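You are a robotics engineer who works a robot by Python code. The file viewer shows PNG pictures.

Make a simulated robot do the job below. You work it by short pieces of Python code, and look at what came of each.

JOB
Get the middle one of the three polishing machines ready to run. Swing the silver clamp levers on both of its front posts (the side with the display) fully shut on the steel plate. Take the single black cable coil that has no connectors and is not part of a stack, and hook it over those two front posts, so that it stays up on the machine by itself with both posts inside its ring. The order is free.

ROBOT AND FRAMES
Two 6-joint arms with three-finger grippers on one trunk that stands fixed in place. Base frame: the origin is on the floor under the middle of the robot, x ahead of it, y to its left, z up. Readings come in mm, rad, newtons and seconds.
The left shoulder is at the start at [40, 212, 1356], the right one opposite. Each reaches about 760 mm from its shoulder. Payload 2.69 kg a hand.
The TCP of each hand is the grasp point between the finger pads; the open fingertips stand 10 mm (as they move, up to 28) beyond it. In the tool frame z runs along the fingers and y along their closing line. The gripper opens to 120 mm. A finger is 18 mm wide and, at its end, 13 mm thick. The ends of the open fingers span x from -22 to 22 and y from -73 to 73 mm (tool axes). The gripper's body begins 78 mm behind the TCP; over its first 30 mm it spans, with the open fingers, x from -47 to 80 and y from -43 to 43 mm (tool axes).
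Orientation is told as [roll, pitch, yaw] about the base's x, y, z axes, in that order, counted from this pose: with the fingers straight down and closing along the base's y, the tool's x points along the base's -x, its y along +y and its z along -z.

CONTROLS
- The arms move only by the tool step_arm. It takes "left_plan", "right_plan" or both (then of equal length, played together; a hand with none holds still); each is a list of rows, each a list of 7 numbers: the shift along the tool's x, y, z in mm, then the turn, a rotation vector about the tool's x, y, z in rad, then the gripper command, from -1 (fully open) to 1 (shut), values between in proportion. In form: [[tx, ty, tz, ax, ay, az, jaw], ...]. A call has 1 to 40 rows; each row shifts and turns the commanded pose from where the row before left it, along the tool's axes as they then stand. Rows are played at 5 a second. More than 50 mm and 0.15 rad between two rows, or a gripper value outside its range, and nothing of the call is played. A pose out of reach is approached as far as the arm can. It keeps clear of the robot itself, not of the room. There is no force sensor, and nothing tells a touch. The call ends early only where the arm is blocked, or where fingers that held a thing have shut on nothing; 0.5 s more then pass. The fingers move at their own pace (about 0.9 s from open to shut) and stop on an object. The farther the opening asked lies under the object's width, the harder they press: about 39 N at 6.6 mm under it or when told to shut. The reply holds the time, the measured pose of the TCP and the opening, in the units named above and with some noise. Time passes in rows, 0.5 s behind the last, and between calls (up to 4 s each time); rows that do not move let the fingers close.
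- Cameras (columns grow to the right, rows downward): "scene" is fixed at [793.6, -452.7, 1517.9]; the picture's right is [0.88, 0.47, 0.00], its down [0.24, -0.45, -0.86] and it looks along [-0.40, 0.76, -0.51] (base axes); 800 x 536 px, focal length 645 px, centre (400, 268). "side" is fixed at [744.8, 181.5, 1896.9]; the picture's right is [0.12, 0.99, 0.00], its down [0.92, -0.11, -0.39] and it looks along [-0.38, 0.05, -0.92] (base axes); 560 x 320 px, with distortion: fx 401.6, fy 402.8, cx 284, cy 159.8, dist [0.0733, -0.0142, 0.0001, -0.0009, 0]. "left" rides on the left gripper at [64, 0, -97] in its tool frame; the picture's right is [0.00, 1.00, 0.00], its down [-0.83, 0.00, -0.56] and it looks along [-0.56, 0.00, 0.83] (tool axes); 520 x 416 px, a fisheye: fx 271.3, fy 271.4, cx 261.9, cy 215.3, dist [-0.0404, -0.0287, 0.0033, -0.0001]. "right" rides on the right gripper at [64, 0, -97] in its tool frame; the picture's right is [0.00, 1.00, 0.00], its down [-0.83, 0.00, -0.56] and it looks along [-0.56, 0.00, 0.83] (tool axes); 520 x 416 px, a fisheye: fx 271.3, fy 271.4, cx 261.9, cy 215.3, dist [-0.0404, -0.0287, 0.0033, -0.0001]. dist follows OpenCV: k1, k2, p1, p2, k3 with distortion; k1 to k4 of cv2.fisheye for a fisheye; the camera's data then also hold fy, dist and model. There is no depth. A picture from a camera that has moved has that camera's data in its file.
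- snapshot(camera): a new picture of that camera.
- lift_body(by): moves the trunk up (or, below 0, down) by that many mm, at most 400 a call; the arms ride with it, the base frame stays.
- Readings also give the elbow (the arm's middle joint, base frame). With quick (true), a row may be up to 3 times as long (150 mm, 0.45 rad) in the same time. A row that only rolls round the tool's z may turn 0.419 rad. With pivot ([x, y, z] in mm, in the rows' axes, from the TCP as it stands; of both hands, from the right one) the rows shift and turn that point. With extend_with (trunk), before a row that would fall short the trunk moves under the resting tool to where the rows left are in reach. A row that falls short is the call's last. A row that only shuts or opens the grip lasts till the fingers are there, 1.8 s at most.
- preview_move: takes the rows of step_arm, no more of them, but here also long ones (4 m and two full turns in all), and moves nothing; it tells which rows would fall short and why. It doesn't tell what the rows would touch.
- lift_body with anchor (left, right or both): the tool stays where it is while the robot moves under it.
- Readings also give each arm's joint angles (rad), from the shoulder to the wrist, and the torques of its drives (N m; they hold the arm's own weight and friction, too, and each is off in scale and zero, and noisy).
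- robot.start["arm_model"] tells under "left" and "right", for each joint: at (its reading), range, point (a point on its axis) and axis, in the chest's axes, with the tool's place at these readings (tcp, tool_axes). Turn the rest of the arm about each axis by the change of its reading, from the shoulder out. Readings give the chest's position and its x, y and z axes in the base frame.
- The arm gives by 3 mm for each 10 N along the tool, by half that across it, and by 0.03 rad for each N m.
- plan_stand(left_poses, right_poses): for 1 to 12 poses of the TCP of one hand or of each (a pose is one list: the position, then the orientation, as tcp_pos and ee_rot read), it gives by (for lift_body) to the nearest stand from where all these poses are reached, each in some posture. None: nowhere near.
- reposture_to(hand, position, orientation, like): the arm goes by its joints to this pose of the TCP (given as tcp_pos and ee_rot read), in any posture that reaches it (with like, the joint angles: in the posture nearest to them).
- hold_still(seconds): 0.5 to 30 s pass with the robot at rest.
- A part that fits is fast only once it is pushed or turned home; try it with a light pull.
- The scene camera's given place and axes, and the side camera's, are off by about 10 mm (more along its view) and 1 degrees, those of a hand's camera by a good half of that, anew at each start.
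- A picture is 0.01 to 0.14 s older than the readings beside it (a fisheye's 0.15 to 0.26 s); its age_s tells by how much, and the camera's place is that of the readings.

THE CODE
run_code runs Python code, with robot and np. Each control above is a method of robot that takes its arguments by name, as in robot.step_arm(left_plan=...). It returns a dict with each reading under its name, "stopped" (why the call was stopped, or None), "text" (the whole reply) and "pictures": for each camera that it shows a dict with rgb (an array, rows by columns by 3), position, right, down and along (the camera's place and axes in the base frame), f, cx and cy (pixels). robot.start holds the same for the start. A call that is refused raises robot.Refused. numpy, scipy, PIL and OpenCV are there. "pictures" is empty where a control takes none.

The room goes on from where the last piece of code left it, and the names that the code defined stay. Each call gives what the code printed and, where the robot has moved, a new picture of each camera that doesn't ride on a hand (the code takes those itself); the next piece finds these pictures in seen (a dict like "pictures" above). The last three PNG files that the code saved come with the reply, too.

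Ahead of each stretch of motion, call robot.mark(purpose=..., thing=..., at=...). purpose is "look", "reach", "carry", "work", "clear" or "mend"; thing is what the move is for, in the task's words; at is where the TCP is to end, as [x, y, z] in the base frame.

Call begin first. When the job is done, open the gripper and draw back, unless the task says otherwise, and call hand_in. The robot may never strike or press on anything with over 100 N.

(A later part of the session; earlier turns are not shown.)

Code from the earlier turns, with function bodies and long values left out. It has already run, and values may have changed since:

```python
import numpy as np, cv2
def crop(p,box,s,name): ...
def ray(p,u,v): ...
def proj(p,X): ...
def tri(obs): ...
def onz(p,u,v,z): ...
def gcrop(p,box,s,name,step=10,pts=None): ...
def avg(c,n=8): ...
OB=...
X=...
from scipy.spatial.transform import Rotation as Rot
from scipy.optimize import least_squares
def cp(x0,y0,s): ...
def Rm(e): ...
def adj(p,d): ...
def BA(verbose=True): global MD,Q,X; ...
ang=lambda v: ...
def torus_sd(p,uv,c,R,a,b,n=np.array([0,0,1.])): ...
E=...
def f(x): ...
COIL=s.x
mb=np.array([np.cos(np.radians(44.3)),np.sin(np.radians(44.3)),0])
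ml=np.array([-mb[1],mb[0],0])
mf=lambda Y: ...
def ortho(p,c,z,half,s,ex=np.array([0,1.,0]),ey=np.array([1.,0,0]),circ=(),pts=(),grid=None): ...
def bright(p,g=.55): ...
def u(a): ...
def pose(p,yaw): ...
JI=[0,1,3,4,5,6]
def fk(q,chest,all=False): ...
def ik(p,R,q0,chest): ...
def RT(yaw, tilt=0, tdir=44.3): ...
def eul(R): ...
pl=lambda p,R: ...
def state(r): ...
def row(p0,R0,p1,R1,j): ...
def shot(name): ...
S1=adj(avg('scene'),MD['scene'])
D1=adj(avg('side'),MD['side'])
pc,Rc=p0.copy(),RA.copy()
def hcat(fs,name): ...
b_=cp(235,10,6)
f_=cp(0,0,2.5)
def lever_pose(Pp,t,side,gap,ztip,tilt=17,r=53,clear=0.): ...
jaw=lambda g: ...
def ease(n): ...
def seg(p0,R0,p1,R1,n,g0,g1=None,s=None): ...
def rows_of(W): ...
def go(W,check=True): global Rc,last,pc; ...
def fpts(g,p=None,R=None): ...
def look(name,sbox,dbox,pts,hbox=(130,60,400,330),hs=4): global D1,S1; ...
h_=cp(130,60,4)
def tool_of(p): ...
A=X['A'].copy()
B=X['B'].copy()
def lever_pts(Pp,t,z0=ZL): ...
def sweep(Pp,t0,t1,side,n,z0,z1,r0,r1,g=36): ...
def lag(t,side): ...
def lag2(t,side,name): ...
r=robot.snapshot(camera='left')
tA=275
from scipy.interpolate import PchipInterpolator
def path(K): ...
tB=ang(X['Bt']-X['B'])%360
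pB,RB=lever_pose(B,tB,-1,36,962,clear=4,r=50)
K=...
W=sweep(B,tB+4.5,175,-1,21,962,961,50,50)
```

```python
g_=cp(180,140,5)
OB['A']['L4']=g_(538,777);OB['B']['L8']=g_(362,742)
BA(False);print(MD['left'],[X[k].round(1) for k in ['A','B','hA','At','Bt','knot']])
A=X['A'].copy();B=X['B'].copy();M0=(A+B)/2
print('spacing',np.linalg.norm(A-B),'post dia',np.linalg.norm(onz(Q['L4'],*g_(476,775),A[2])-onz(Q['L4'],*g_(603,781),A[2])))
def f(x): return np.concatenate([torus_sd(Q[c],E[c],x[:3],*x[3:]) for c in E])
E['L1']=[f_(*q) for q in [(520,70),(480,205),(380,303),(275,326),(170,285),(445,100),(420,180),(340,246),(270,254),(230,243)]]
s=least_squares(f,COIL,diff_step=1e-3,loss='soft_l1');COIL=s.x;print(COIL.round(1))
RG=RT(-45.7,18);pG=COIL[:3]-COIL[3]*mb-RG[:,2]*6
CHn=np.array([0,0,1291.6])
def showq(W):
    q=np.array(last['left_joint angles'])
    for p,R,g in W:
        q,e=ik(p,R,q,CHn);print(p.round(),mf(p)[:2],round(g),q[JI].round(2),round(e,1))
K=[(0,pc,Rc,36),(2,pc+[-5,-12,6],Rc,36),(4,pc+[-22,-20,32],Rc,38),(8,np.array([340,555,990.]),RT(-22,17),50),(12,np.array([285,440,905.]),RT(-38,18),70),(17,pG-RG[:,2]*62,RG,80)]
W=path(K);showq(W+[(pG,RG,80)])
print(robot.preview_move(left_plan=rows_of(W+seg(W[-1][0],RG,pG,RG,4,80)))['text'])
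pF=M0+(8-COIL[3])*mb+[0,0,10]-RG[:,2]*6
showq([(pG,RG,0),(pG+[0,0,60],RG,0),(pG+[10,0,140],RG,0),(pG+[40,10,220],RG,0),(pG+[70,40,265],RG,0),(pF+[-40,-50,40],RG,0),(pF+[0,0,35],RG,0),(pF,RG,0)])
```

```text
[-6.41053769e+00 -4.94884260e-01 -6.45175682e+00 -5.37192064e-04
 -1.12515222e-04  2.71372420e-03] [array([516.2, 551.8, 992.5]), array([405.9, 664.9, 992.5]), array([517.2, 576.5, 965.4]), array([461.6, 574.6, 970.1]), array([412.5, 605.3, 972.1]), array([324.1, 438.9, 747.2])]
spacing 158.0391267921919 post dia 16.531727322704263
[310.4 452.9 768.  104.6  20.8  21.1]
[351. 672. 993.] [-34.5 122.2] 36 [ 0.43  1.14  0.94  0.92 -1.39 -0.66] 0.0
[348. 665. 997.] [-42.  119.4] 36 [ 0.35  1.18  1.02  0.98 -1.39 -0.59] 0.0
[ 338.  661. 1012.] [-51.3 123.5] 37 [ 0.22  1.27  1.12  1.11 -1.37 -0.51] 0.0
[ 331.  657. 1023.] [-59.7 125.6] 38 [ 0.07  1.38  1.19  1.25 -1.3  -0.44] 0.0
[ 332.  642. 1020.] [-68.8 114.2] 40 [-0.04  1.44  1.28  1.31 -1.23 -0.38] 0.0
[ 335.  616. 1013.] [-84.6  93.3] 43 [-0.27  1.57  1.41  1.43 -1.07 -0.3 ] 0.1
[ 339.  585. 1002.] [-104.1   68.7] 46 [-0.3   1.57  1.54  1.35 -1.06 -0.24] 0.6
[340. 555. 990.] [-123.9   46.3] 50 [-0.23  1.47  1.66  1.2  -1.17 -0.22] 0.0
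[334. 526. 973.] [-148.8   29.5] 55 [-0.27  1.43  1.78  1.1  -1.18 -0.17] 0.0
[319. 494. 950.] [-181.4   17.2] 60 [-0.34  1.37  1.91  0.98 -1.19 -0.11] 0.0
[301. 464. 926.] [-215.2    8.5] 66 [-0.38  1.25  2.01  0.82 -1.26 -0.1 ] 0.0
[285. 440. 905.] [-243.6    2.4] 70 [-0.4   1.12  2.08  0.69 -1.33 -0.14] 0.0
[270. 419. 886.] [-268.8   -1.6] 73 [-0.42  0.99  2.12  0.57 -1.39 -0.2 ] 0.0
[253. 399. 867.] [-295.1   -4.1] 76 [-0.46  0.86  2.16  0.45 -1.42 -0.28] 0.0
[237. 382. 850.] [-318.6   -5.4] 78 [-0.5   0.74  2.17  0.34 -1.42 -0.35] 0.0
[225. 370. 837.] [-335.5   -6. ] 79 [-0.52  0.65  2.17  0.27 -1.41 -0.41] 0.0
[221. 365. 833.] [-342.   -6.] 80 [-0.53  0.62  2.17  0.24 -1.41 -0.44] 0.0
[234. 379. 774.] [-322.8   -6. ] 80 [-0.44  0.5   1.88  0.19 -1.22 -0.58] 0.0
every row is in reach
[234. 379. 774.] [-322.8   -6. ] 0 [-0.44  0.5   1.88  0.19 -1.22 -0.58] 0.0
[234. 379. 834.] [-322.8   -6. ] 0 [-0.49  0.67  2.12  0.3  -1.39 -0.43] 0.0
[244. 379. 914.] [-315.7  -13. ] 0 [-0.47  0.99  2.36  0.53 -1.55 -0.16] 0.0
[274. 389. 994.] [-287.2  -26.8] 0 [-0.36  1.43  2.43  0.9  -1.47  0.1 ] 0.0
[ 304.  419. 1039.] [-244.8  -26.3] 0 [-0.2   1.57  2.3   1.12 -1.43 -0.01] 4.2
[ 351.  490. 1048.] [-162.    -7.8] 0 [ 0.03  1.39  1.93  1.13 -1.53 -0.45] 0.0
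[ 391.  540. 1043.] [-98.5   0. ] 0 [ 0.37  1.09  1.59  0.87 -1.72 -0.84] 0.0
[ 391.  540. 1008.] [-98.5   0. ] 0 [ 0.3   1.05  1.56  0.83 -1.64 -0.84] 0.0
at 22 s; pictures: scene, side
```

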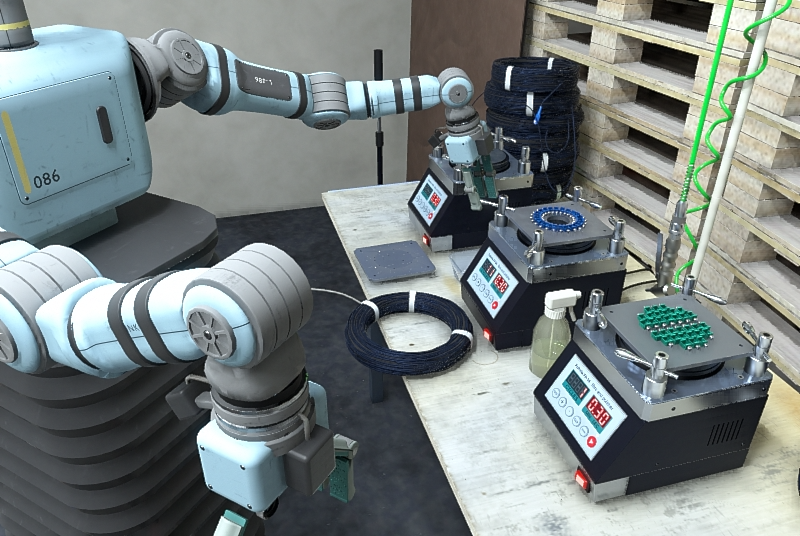

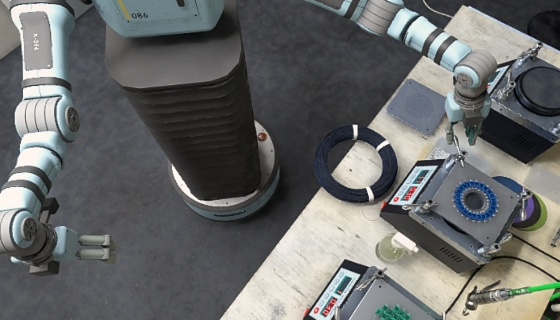

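```python
K=[(0,pc,Rc,36),(2,pc+[-1,-12,8],RT(-5,16.5,47),36),(4,pc+[-4,-18,32],RT(-8,16,54),37),(8,np.array([356,555,1000.]),RT(-22,15,64),50),(12,np.array([298,440,905.]),RT(-38,16,55),70),(17,pG-RG[:,2]*58,RG,80)]
W=path(K);showq(W)
q=np.array(last['left_joint angles']);mx=0
for p,R,g in W: q,e=ik(p,R,q,CHn);mx=max(mx,q[1])
if mx<1.32:
    robot.mark(purpose='reach',thing='single black cable coil',at=[float(v) for v in pG])
    go(W)
    def ring(c,R,n=np.array([0,0,1.]),N=36):
        e1=mb-(mb@n)*n;e1/=np.linalg.norm(e1);e2=np.cross(n,e1)
        return [c+R*(np.cos(a)*e1+np.sin(a)*e2) for a in np.arange(N)*2*np.pi/N]
    shot('L10');gcrop(bright(Q['L10'],.7),(0,0,520,416),2.3,'a.png',20,pts=ring(COIL[:3],COIL[3]))
    D1=adj(avg('side'),MD['side']);S1=adj(avg('scene'),MD['scene']);Dshut,Sshut=D1,S1
    gcrop(D1,(390,120,540,260),7,'b.png',pts=lever_pts(A,269.3)[::3]+lever_pts(B,179.3)[::3])
```

```text
[352. 672. 994.] [-33.8 121.2] 36 [ 0.45  1.13  0.93  0.9  -1.4  -0.66] 0.0
[352. 665. 999.] [-39.1 116.6] 36 [ 0.42  1.15  1.    0.92 -1.43 -0.61] 0.0
[ 350.  662. 1013.] [-42.3 115.8] 36 [ 0.42  1.17  1.04  0.92 -1.48 -0.6 ] 0.0
[ 349.  659. 1023.] [-45.5 114.4] 37 [ 0.42  1.18  1.08  0.91 -1.52 -0.61] 0.0
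[ 350.  645. 1021.] [-54.3 103.7] 39 [ 0.39  1.18  1.16  0.9  -1.55 -0.59] 0.0
[ 352.  618. 1016.] [-71.2  82.8] 42 [ 0.33  1.17  1.29  0.91 -1.59 -0.53] 0.0
[ 355.  586. 1009.] [-91.9  57.8] 46 [ 0.27  1.15  1.43  0.9  -1.64 -0.48] 0.0
[ 356.  555. 1000.] [-112.4   35.2] 50 [ 0.23  1.12  1.56  0.88 -1.67 -0.44] 0.0
[350. 525. 983.] [-137.6   18.4] 55 [ 0.13  1.11  1.69  0.88 -1.65 -0.38] 0.0
[334. 494. 957.] [-170.6    6.4] 61 [-0.01  1.09  1.82  0.85 -1.59 -0.33] 0.0
[315. 464. 929.] [-205.1   -1.7] 66 [-0.13  1.04  1.94  0.77 -1.55 -0.3 ] 0.0
[298. 440. 905.] [-234.3   -6.6] 70 [-0.22  0.97  2.01  0.67 -1.54 -0.31] 0.0
[281. 420. 885.] [-261.   -9.] 73 [-0.29  0.89  2.07  0.56 -1.53 -0.32] 0.0
[260. 400. 865.] [-289.4   -9.1] 76 [-0.38  0.8   2.11  0.45 -1.5  -0.35] 0.0
[241. 383. 847.] [-315.    -8.1] 78 [-0.45  0.71  2.14  0.34 -1.46 -0.39] 0.0
[227. 371. 834.] [-333.6   -6.7] 79 [-0.51  0.64  2.15  0.27 -1.41 -0.43] 0.0
[221. 366. 829.] [-340.7   -6. ] 80 [-0.53  0.61  2.15  0.24 -1.4  -0.45] 0.0
t 25.3 cmd [221.4 366.1 828.9] err [-1.1 -0.4  0.7] rot err [0.002 0.002 0.002] gap 79.5
 q [-0.532, 0.611, 0.0, 2.159, 0.232, -1.403, -0.445] tau [1.46, 4.9, -0.81, 4.39, -0.32, 0.24, 0.03] chest [-0.3, -0.9, 1290.4]
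at 25 s; pictures: scene, side, a.png, b.png
```

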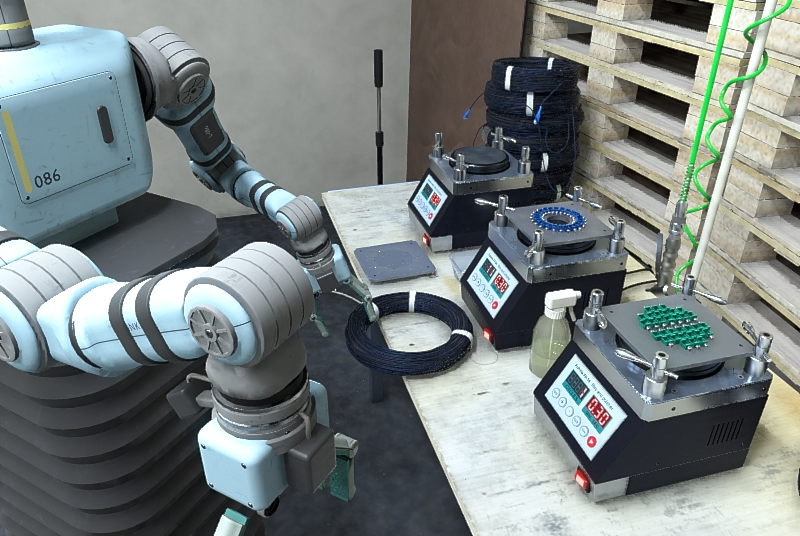

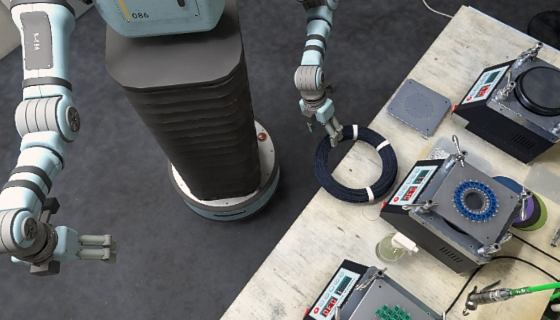

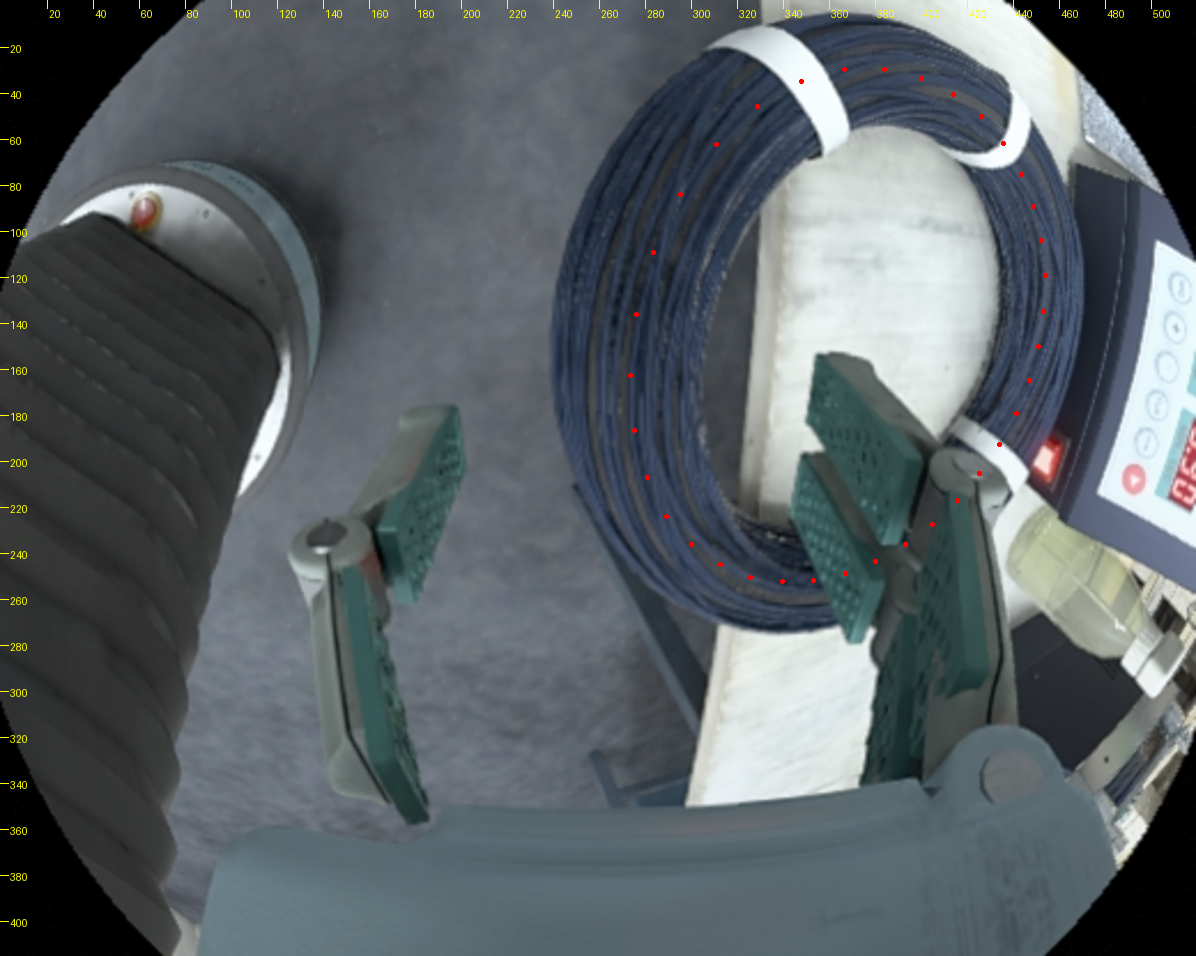

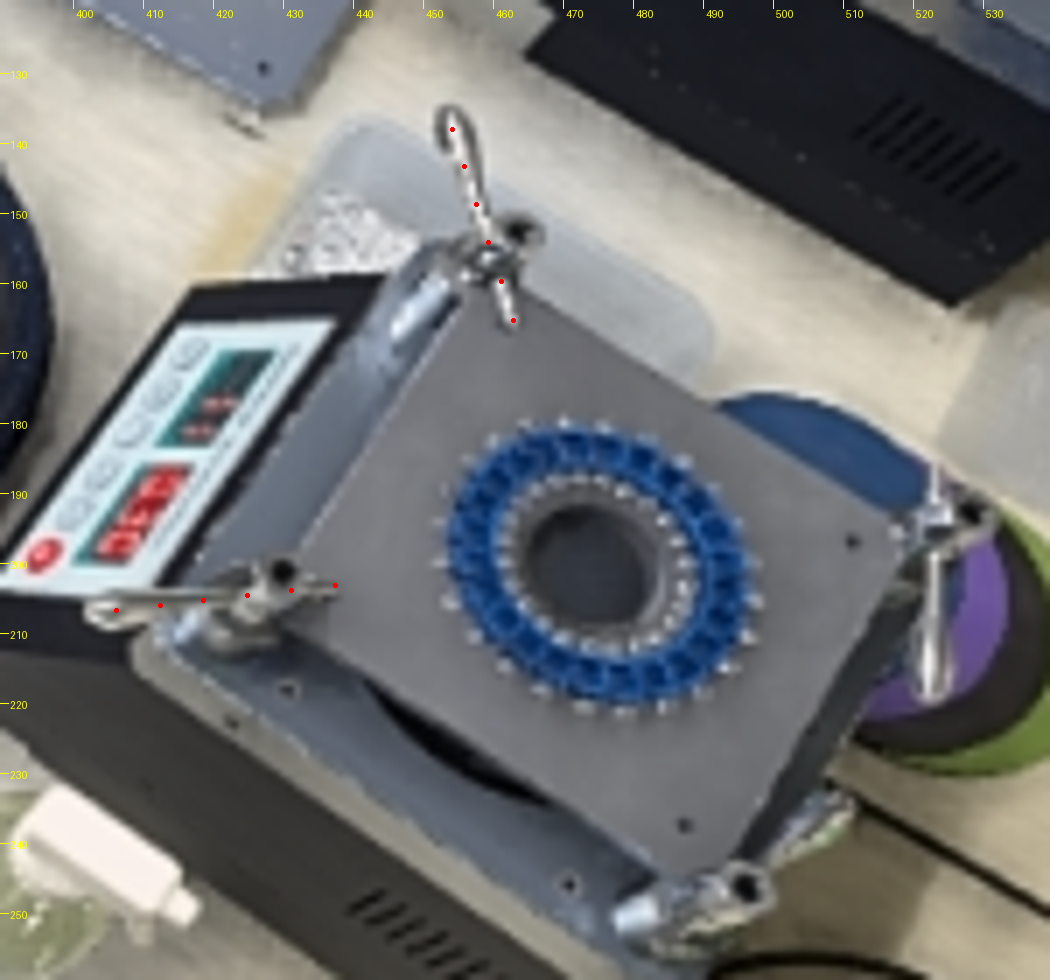

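```python
W=seg(pc,Rc,pG,RG,5,80,66)+[(pG,RG,0)]
r=go(W);tau0=np.array(r['left_joint torques'])
shot('L11')
if 30<r['left_finger_gap']<52:
    robot.mark(purpose='carry',thing='single black cable coil',at=[float(v) for v in pF])
    go(seg(pc,Rc,pG+[0,0,70]-4*mb-3*ml,RG,6,0))
shot('L12')
hcat([bright(Q['L11'],.7)['rgb'],bright(Q['L12'],.7)['rgb']],'a.png')
S1=adj(avg('scene'),MD['scene']);gcrop(S1,(290,220,520,390),5,'b.png',20,pts=ring(COIL[:3]+pc-pG,COIL[3]))
```

```text
t 27.7 cmd [234.2 378.6 773.7] err [-0.  -1.1 -0.2] rot err [-0.003  0.003  0.001] gap 45.4
 q [-0.445, 0.508, 0.0, 1.887, 0.199, -1.229, -0.578] tau [2.0, 4.06, -0.97, 4.43, -0.64, 0.15, -0.06] chest [-0.1, -0.9, 1290.4]
t 29.3 cmd [233.5 373.6 843.7] err [-1.2  0.2 -0.8] rot err [-0.018  0.017 -0.   ] gap 45.4
 q [-0.489, 0.698, 0.0, 2.169, 0.339, -1.443, -0.408] tau [4.2, 7.38, -0.84, 6.17, -1.5, 0.85, -0.01] chest [0.4, 1.1, 1290.3]
at 29 s; pictures: scene, side, a.png, b.png
```

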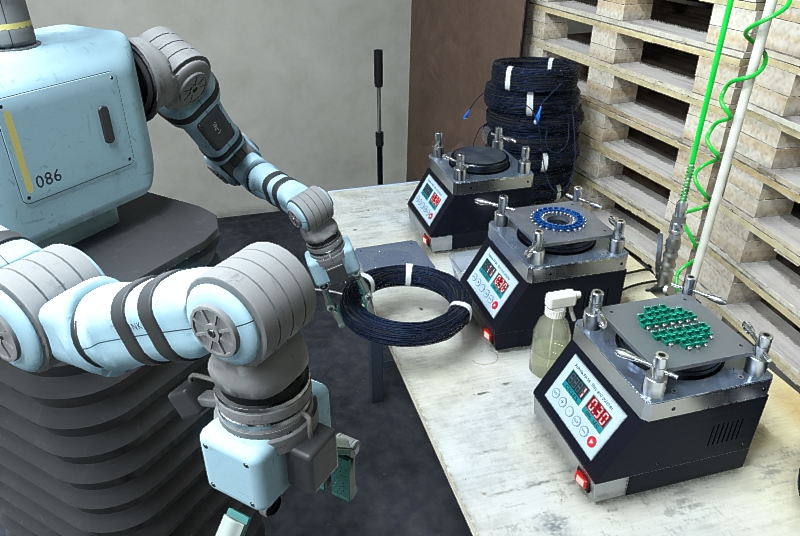

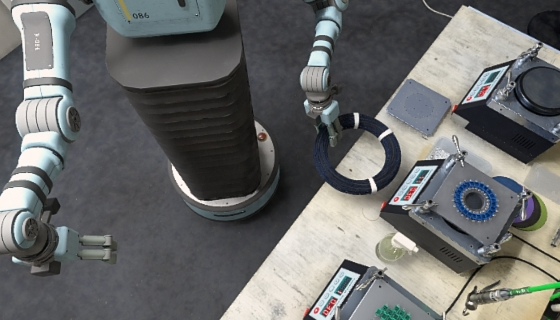

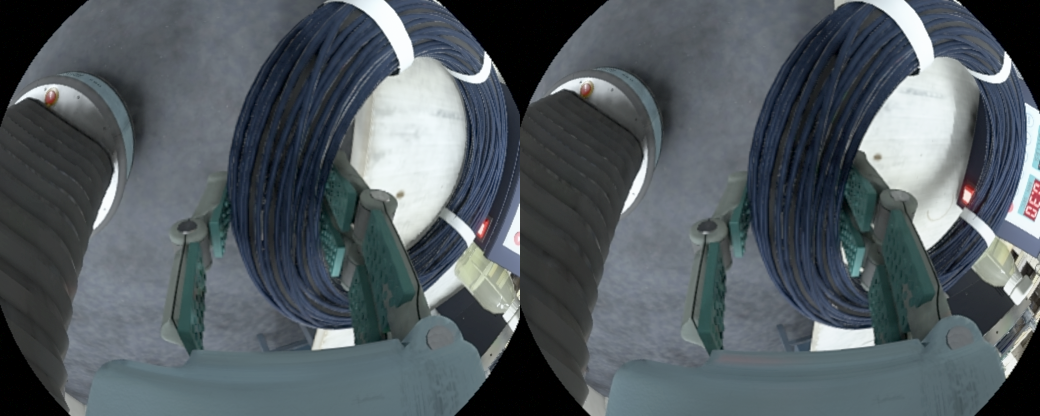

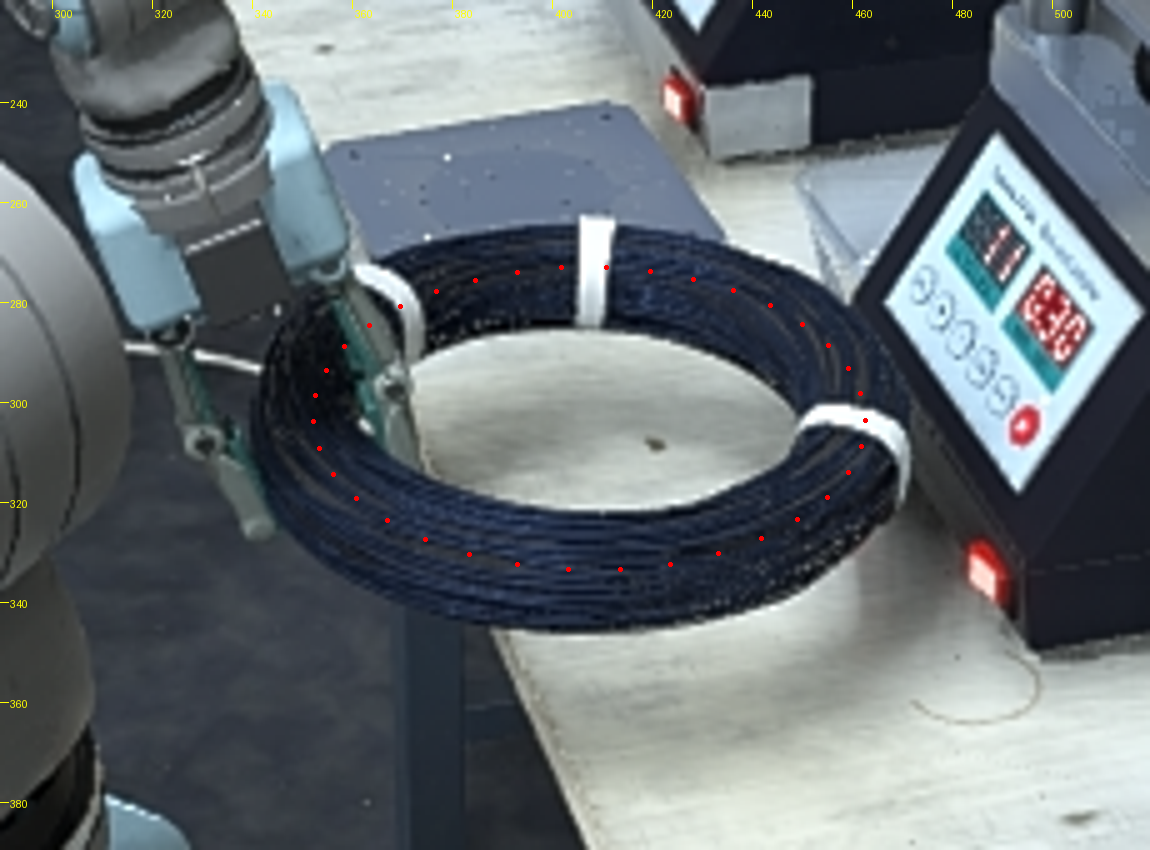

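```python
def mp(b,l,z): p=M0+b*mb+l*ml;p[2]=z;return p
K=[(0,pc,Rc,0),(5,mp(-308,-35,930),RG,0),(9,mp(-277,-48,1010),RG,0),(13,mp(-215,-38,1049),RG,0),(17,mp(-135,-12,1049),RG,0),(21,mp(-99,0,1042),RG,0)]
W=path(K);showq(W)
q=np.array(last['left_joint angles']);mx=0
for p,R,g in W: q,e=ik(p,R,q,CHn);mx=max(mx,q[1])
print(robot.preview_move(left_plan=rows_of(W))['text'])
shot('L13');hcat([bright(Q['L12'],.7)['rgb'],bright(Q['L13'],.7)['rgb']],'a.png')
```

```text
[236. 373. 850.] [-325.7  -11. ] 0 [-0.49  0.69  2.19  0.31 -1.46 -0.4 ] 0.0
[241. 372. 865.] [-322.6  -15.8] 0 [-0.46  0.73  2.23  0.35 -1.51 -0.38] 0.0
[249. 370. 886.] [-318.2  -22.3] 0 [-0.42  0.78  2.28  0.4  -1.58 -0.34] 0.0
[257. 369. 909.] [-313.2  -29.2] 0 [-0.37  0.83  2.33  0.47 -1.66 -0.3 ] 0.0
[265. 368. 930.] [-308.  -35.] 0 [-0.31  0.87  2.37  0.54 -1.72 -0.26] 0.0
[272. 369. 950.] [-302.1  -39.3] 0 [-0.25  0.93  2.39  0.61 -1.77 -0.22] 0.0
[280. 372. 973.] [-294.8  -42.8] 0 [-0.18  1.    2.41  0.71 -1.81 -0.17] 0.0
[288. 376. 994.] [-286.3  -45.5] 0 [-0.11  1.05  2.41  0.8  -1.84 -0.14] 0.0
[ 296.  381. 1010.] [-277.  -48.] 0 [-0.04  1.09  2.39  0.87 -1.86 -0.14] 0.0
[ 305.  388. 1023.] [-265.2  -48.6] 0 [ 0.01  1.12  2.36  0.93 -1.86 -0.16] 0.0
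[ 314.  401. 1036.] [-249.9  -46.2] 0 [ 0.05  1.18  2.31  0.99 -1.83 -0.18] 0.0
[ 324.  416. 1045.] [-232.7  -42.3] 0 [ 0.08  1.23  2.24  1.03 -1.79 -0.22] 0.0
[ 334.  431. 1049.] [-215.  -38.] 0 [ 0.1   1.25  2.17  1.04 -1.76 -0.28] 0.0
[ 344.  449. 1049.] [-195.1  -32.4] 0 [ 0.12  1.24  2.08  1.04 -1.74 -0.36] 0.0
[ 355.  470. 1049.] [-172.5  -25. ] 0 [ 0.16  1.23  1.98  1.03 -1.72 -0.46] 0.0
[ 365.  490. 1049.] [-151.2  -17.6] 0 [ 0.21  1.2   1.88  1.   -1.72 -0.56] 0.0
[ 373.  505. 1049.] [-135.  -12.] 0 [ 0.25  1.17  1.8   0.97 -1.72 -0.64] 0.0
[ 379.  517. 1048.] [-122.4   -7.8] 0 [ 0.29  1.15  1.73  0.94 -1.73 -0.71] 0.0
[ 384.  528. 1046.] [-110.8   -3.9] 0 [ 0.33  1.12  1.66  0.91 -1.73 -0.77] 0.0
[ 389.  536. 1043.] [-102.3   -1.1] 0 [ 0.36  1.1   1.61  0.88 -1.72 -0.82] 0.0
[ 390.  539. 1042.] [-99.  -0.] 0 [ 0.37  1.09  1.59  0.87 -1.72 -0.84] 0.0
every row is in reach
at 29 s; pictures: scene, side, a.png
```

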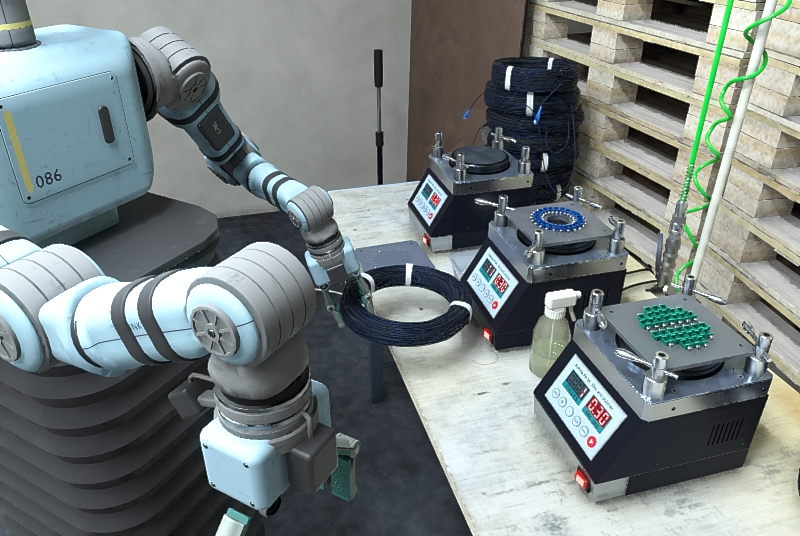

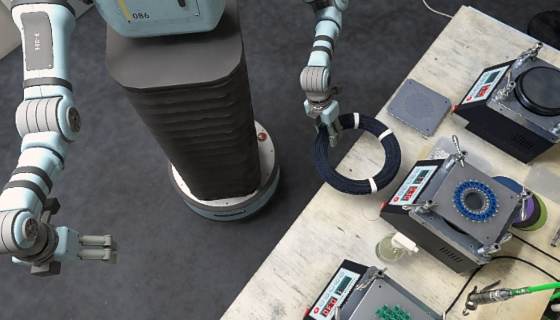

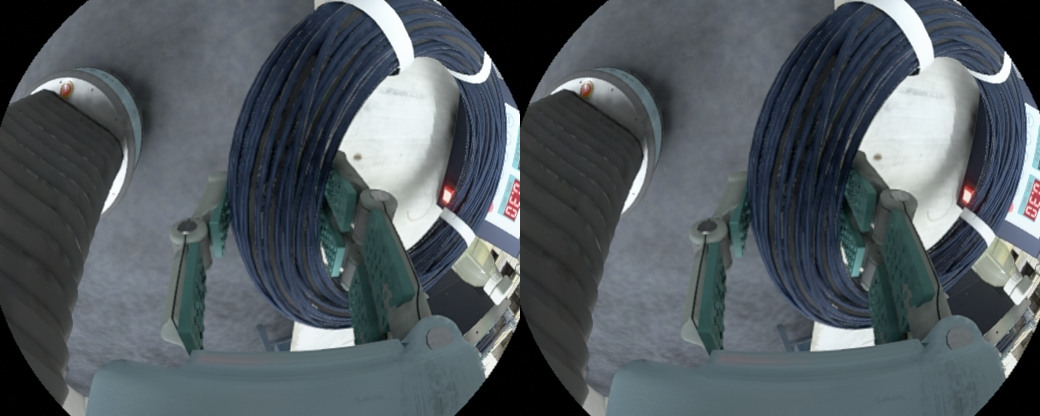

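```python
go(W,check=False)
look('L14',(400,120,640,280),(370,100,550,260),[A,B],hbox=(220,0,520,300),hs=3.5)
gcrop(bright(S1,.7),(410,130,620,280),6,'b.png');gcrop(bright(D1,.7),(370,100,530,250),7,'c.png')
```

```text
t 34.0 cmd [ 390.2  539.2 1042. ] err [-0.8  1.5 -1.7] rot err [-0.018  0.017 -0.   ] gap 45.4
 q [0.382, 1.089, 0.0, 1.58, 0.887, -1.742, -0.846] tau [11.06, 13.45, -0.73, 4.44, -0.98, 1.44, -0.03] chest [1.2, 1.3, 1290.4]
at 34 s; pictures: scene, side, a.png, b.png, c.png
```

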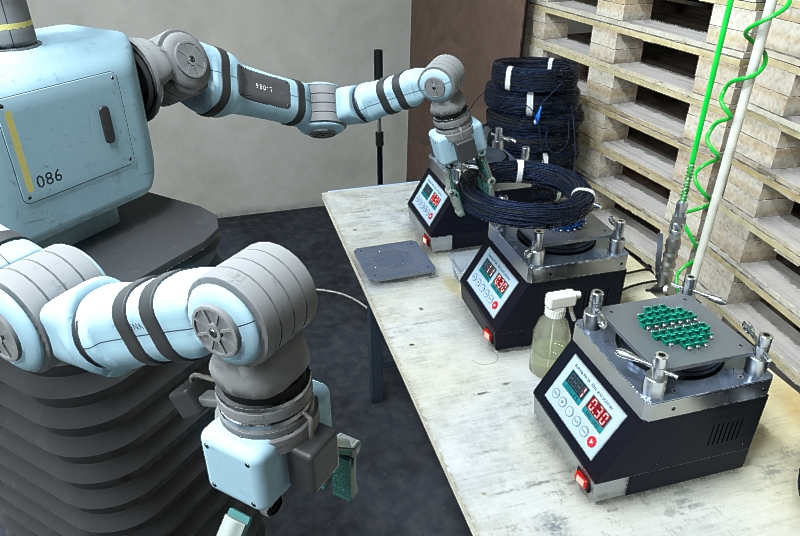

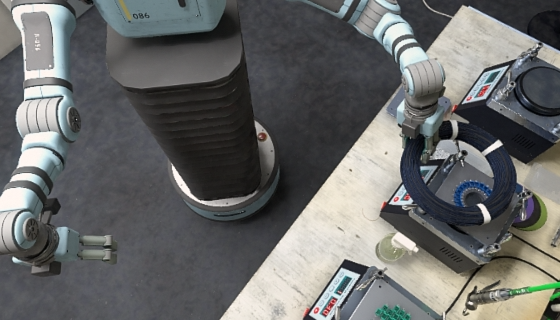

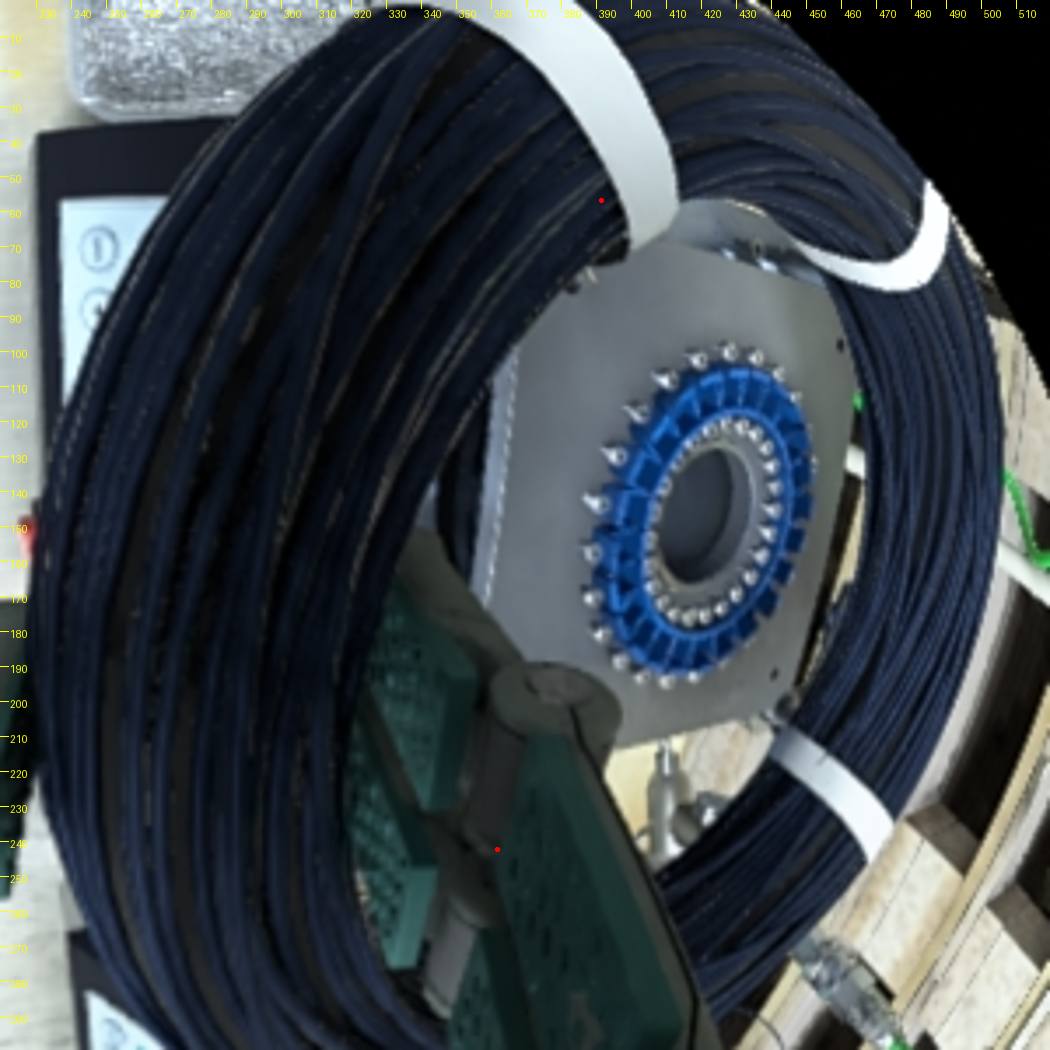

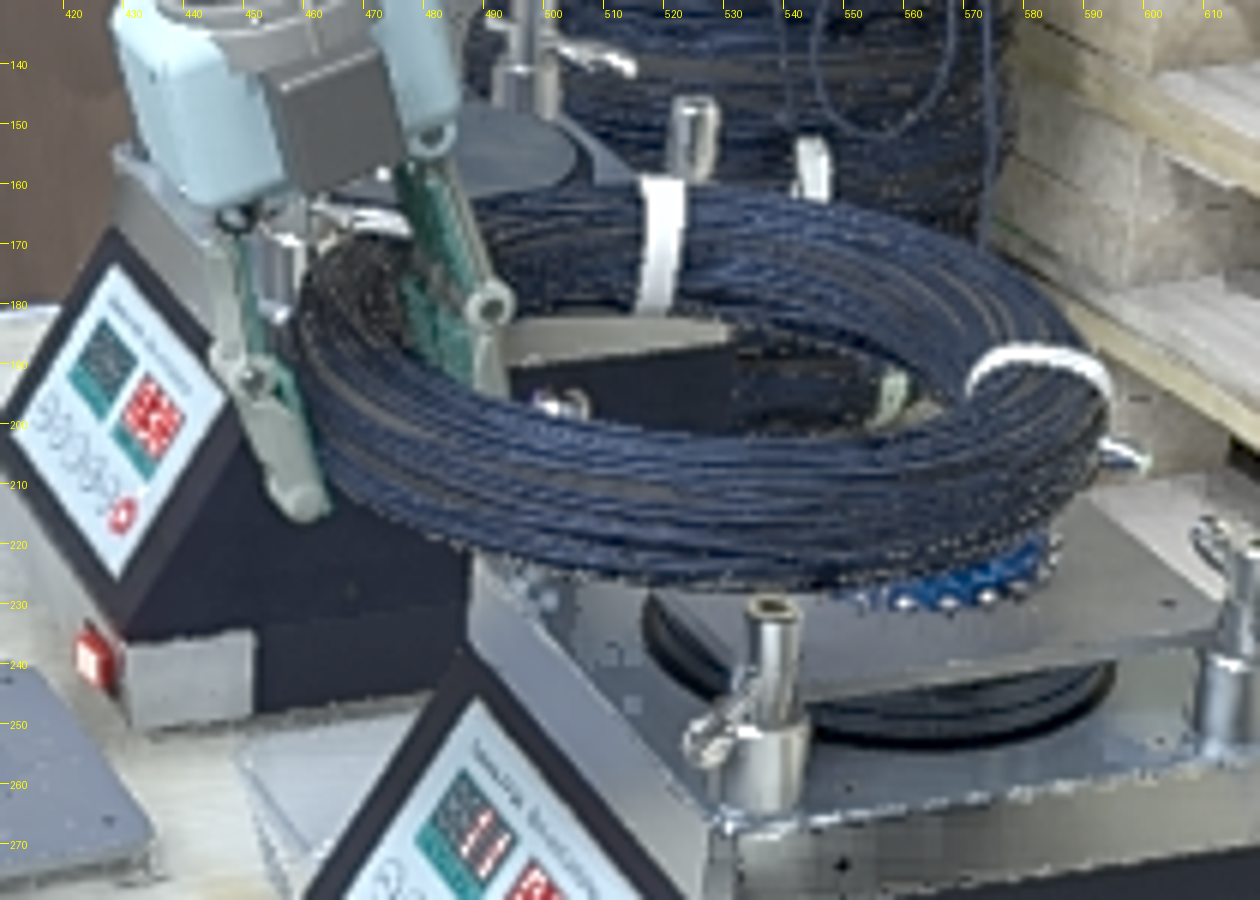

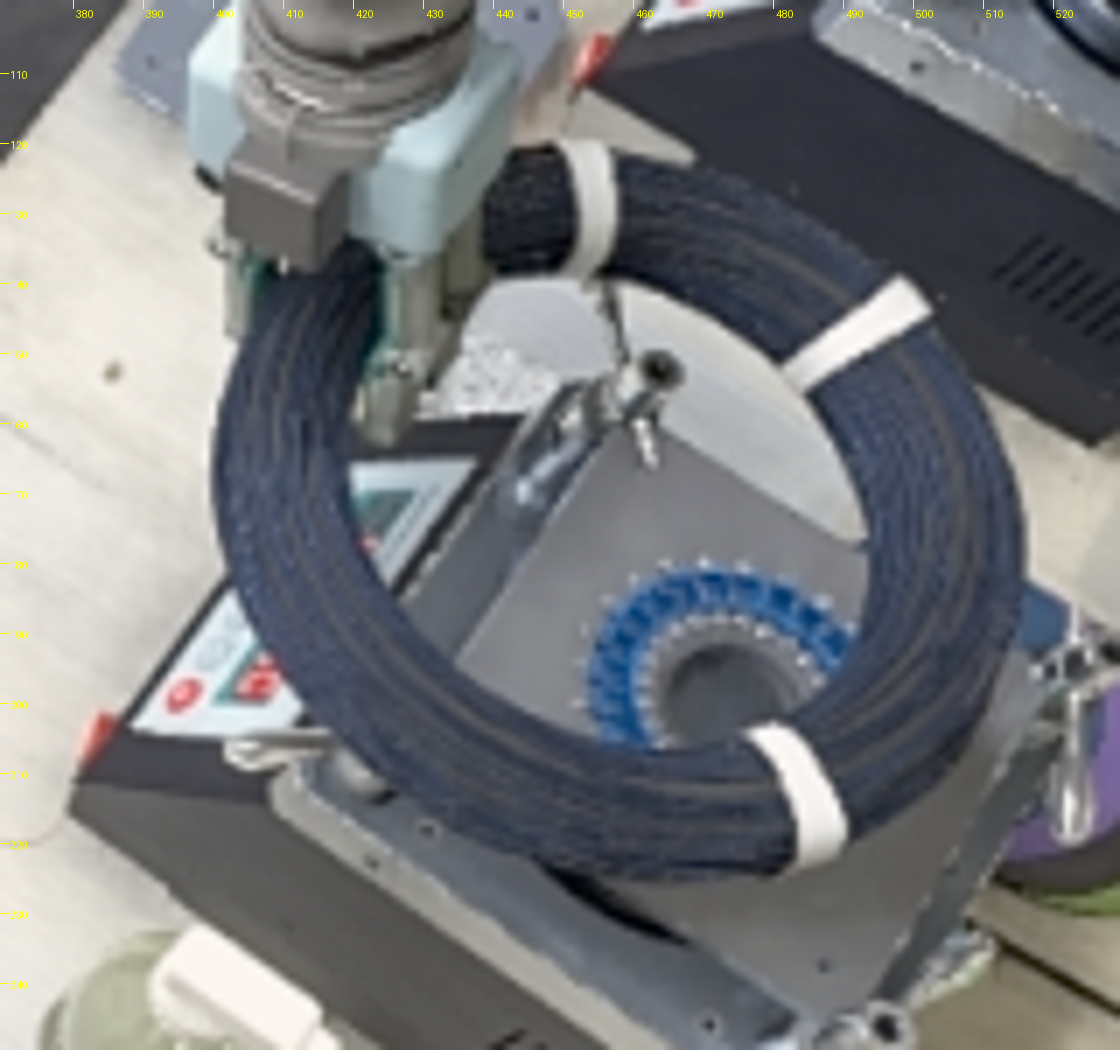

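```python
s_=cp(410,130,6);d_=cp(370,100,7);l_=cp(220,0,3.5)
E2=[(S1,[s_(*q) for q in [(291,330),(320,258),(520,192),(740,183),(900,215),(1040,300),(1085,490),(1030,532),(900,580),(700,589),(560,573),(480,552),(500,398),(600,420),(750,436),(900,422),(570,317),(700,318)]]),
(D1,[d_(*q) for q in [(212,480),(232,365),(232,575),(285,685),(400,785),(500,842),(680,882),(900,805),(1026,560),(1000,440),(660,162),(530,146),(530,277),(650,286),(740,337),(830,430),(868,540),(858,630),(810,705),(650,748),(540,720),(440,650),(375,555),(350,470)]]),
(Q['L14'],[l_(*q) for q in [(35,520),(62,400),(165,198),(290,55),(40,790),(100,970),(1003,450),(985,620),(930,750),(866,460),(850,580),(740,200),(520,342),(450,450)]])]
def nrm(x): n=np.array([0,0,1.])+x[3]/100*mb+x[4]/100*ml;return n/np.linalg.norm(n)
def fitring(EE,x0,free=False):
    def f(x):
        R,a,b=(x[5],x[6],x[6]) if free else COIL[3:]
        return np.concatenate([torus_sd(p,uv,x[:3],R,a,b,nrm(x-np.array([0,0,0,100,100]+[0,0]*free))) for p,uv in EE])
    s=least_squares(f,list(x0[:3])+[100+x0[3],100+x0[4]]+([104.6,20.9] if free else []),diff_step=3e-4,loss='soft_l1')
    x=s.x.copy();x[3:5]-=100
    print('centre (b,l,z)',mf(x[:3]),'tilt deg',np.degrees(x[3:5]/100).round(1),x[5:].round(1),'rms',s.fun.std().round(2));return x
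np.set_printoptions(suppress=True)
x0=[*mp(5,0,1032),3,0]
xr=fitring(E2,x0);fitring(E2[:2],x0);fitring(E2,x0,True)
# height of the connector ring
for uvs in [[('L1',b_(690,777)),('L2',h_(1001,461))]]: print(tri([(Q[c],*uv) for c,uv in uvs]))
C0=(X['hA']+X['hB']+X['hC']+X['hD'])/4;print(mf(C0))
pp=sum([ring(C0+[0,0,h],r_,N=72) for h,r_ in [(10,47)]],[])
gcrop(Q['L1'],(325,105,430,210),8,'a.png',pts=pp);gcrop(Q['scene'],(520,195,595,240),12,'b.png',pts=pp)
```

```text
centre (b,l,z) [   5.1    2.  1033.2] tilt deg [1.  0.4] [] rms 1.17
centre (b,l,z) [   5.3    1.9 1033.3] tilt deg [0.6 0.5] [] rms 1.23
centre (b,l,z) [   5.4    2.2 1033. ] tilt deg [1.  0.3] [104.5  21.5] rms 1.2
(array([478.12381384, 633.41737665, 971.41689424]), [0.0, 0.0])
[ 81.4  -0.2 965.4]
at 34 s; pictures: a.png, b.png
```

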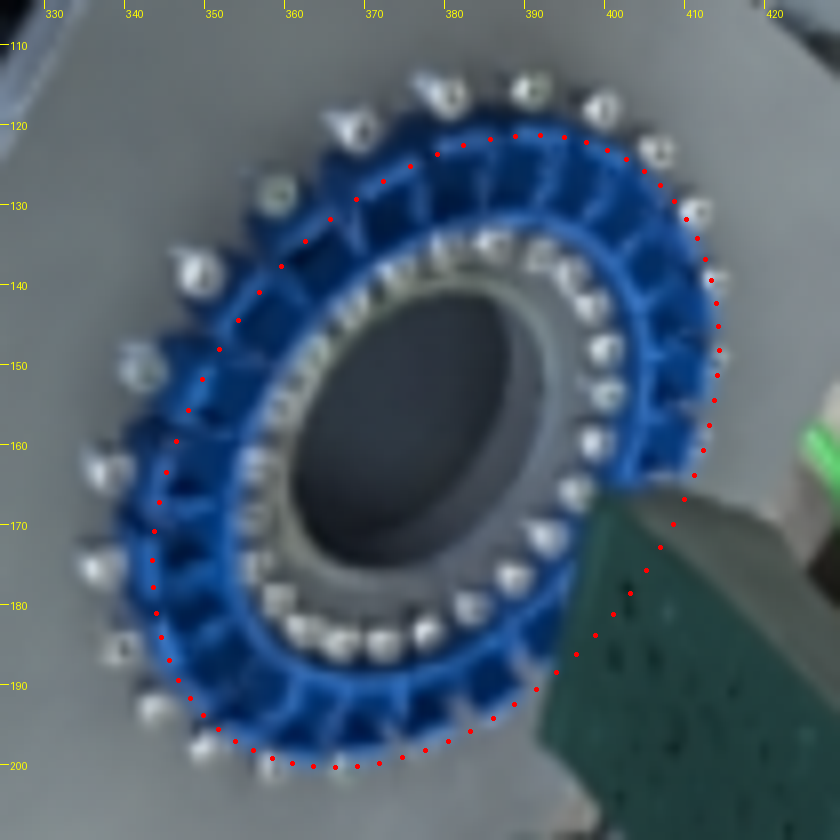

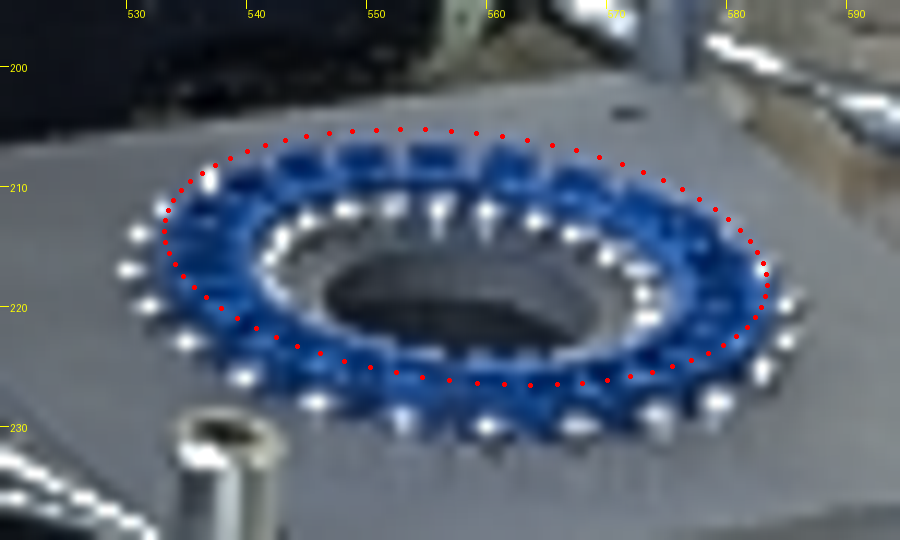

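```python
cloc=Rc.T@(xr[:3]-pc)
RF=RT(-45.7,12.5)
def place(z,b=6.5,l=0): return mp(b,l,z)-RF@cloc
pF=place(1002.5)
robot.mark(purpose='carry',thing='single black cable coil',at=[float(v) for v in pF])
go(path([(0,pc,Rc,0),(4,place(1016),RF,0),(9,pF,RF,0)]))
look('L15',(400,120,640,280),(370,100,550,260),[A,B],hbox=(220,0,520,300),hs=3.5)
gcrop(bright(S1,.7),(410,130,620,280),6,'b.png');gcrop(bright(D1,.7),(370,100,530,250),7,'c.png')
```

```text
t 36.1 cmd [ 393.5  539.7 1021.3] err [0.6 0.9 0. ] rot err [ 0.005 -0.007 -0.   ] gap 45.4
 q [0.452, 1.004, 0.0, 1.461, 0.819, -1.778, -0.941] tau [10.84, 11.54, -1.02, 3.97, -1.09, 1.29, -0.08] chest [0.1, 1.3, 1291.1]
at 36 s; pictures: scene, side, a.png, b.png, c.png
```

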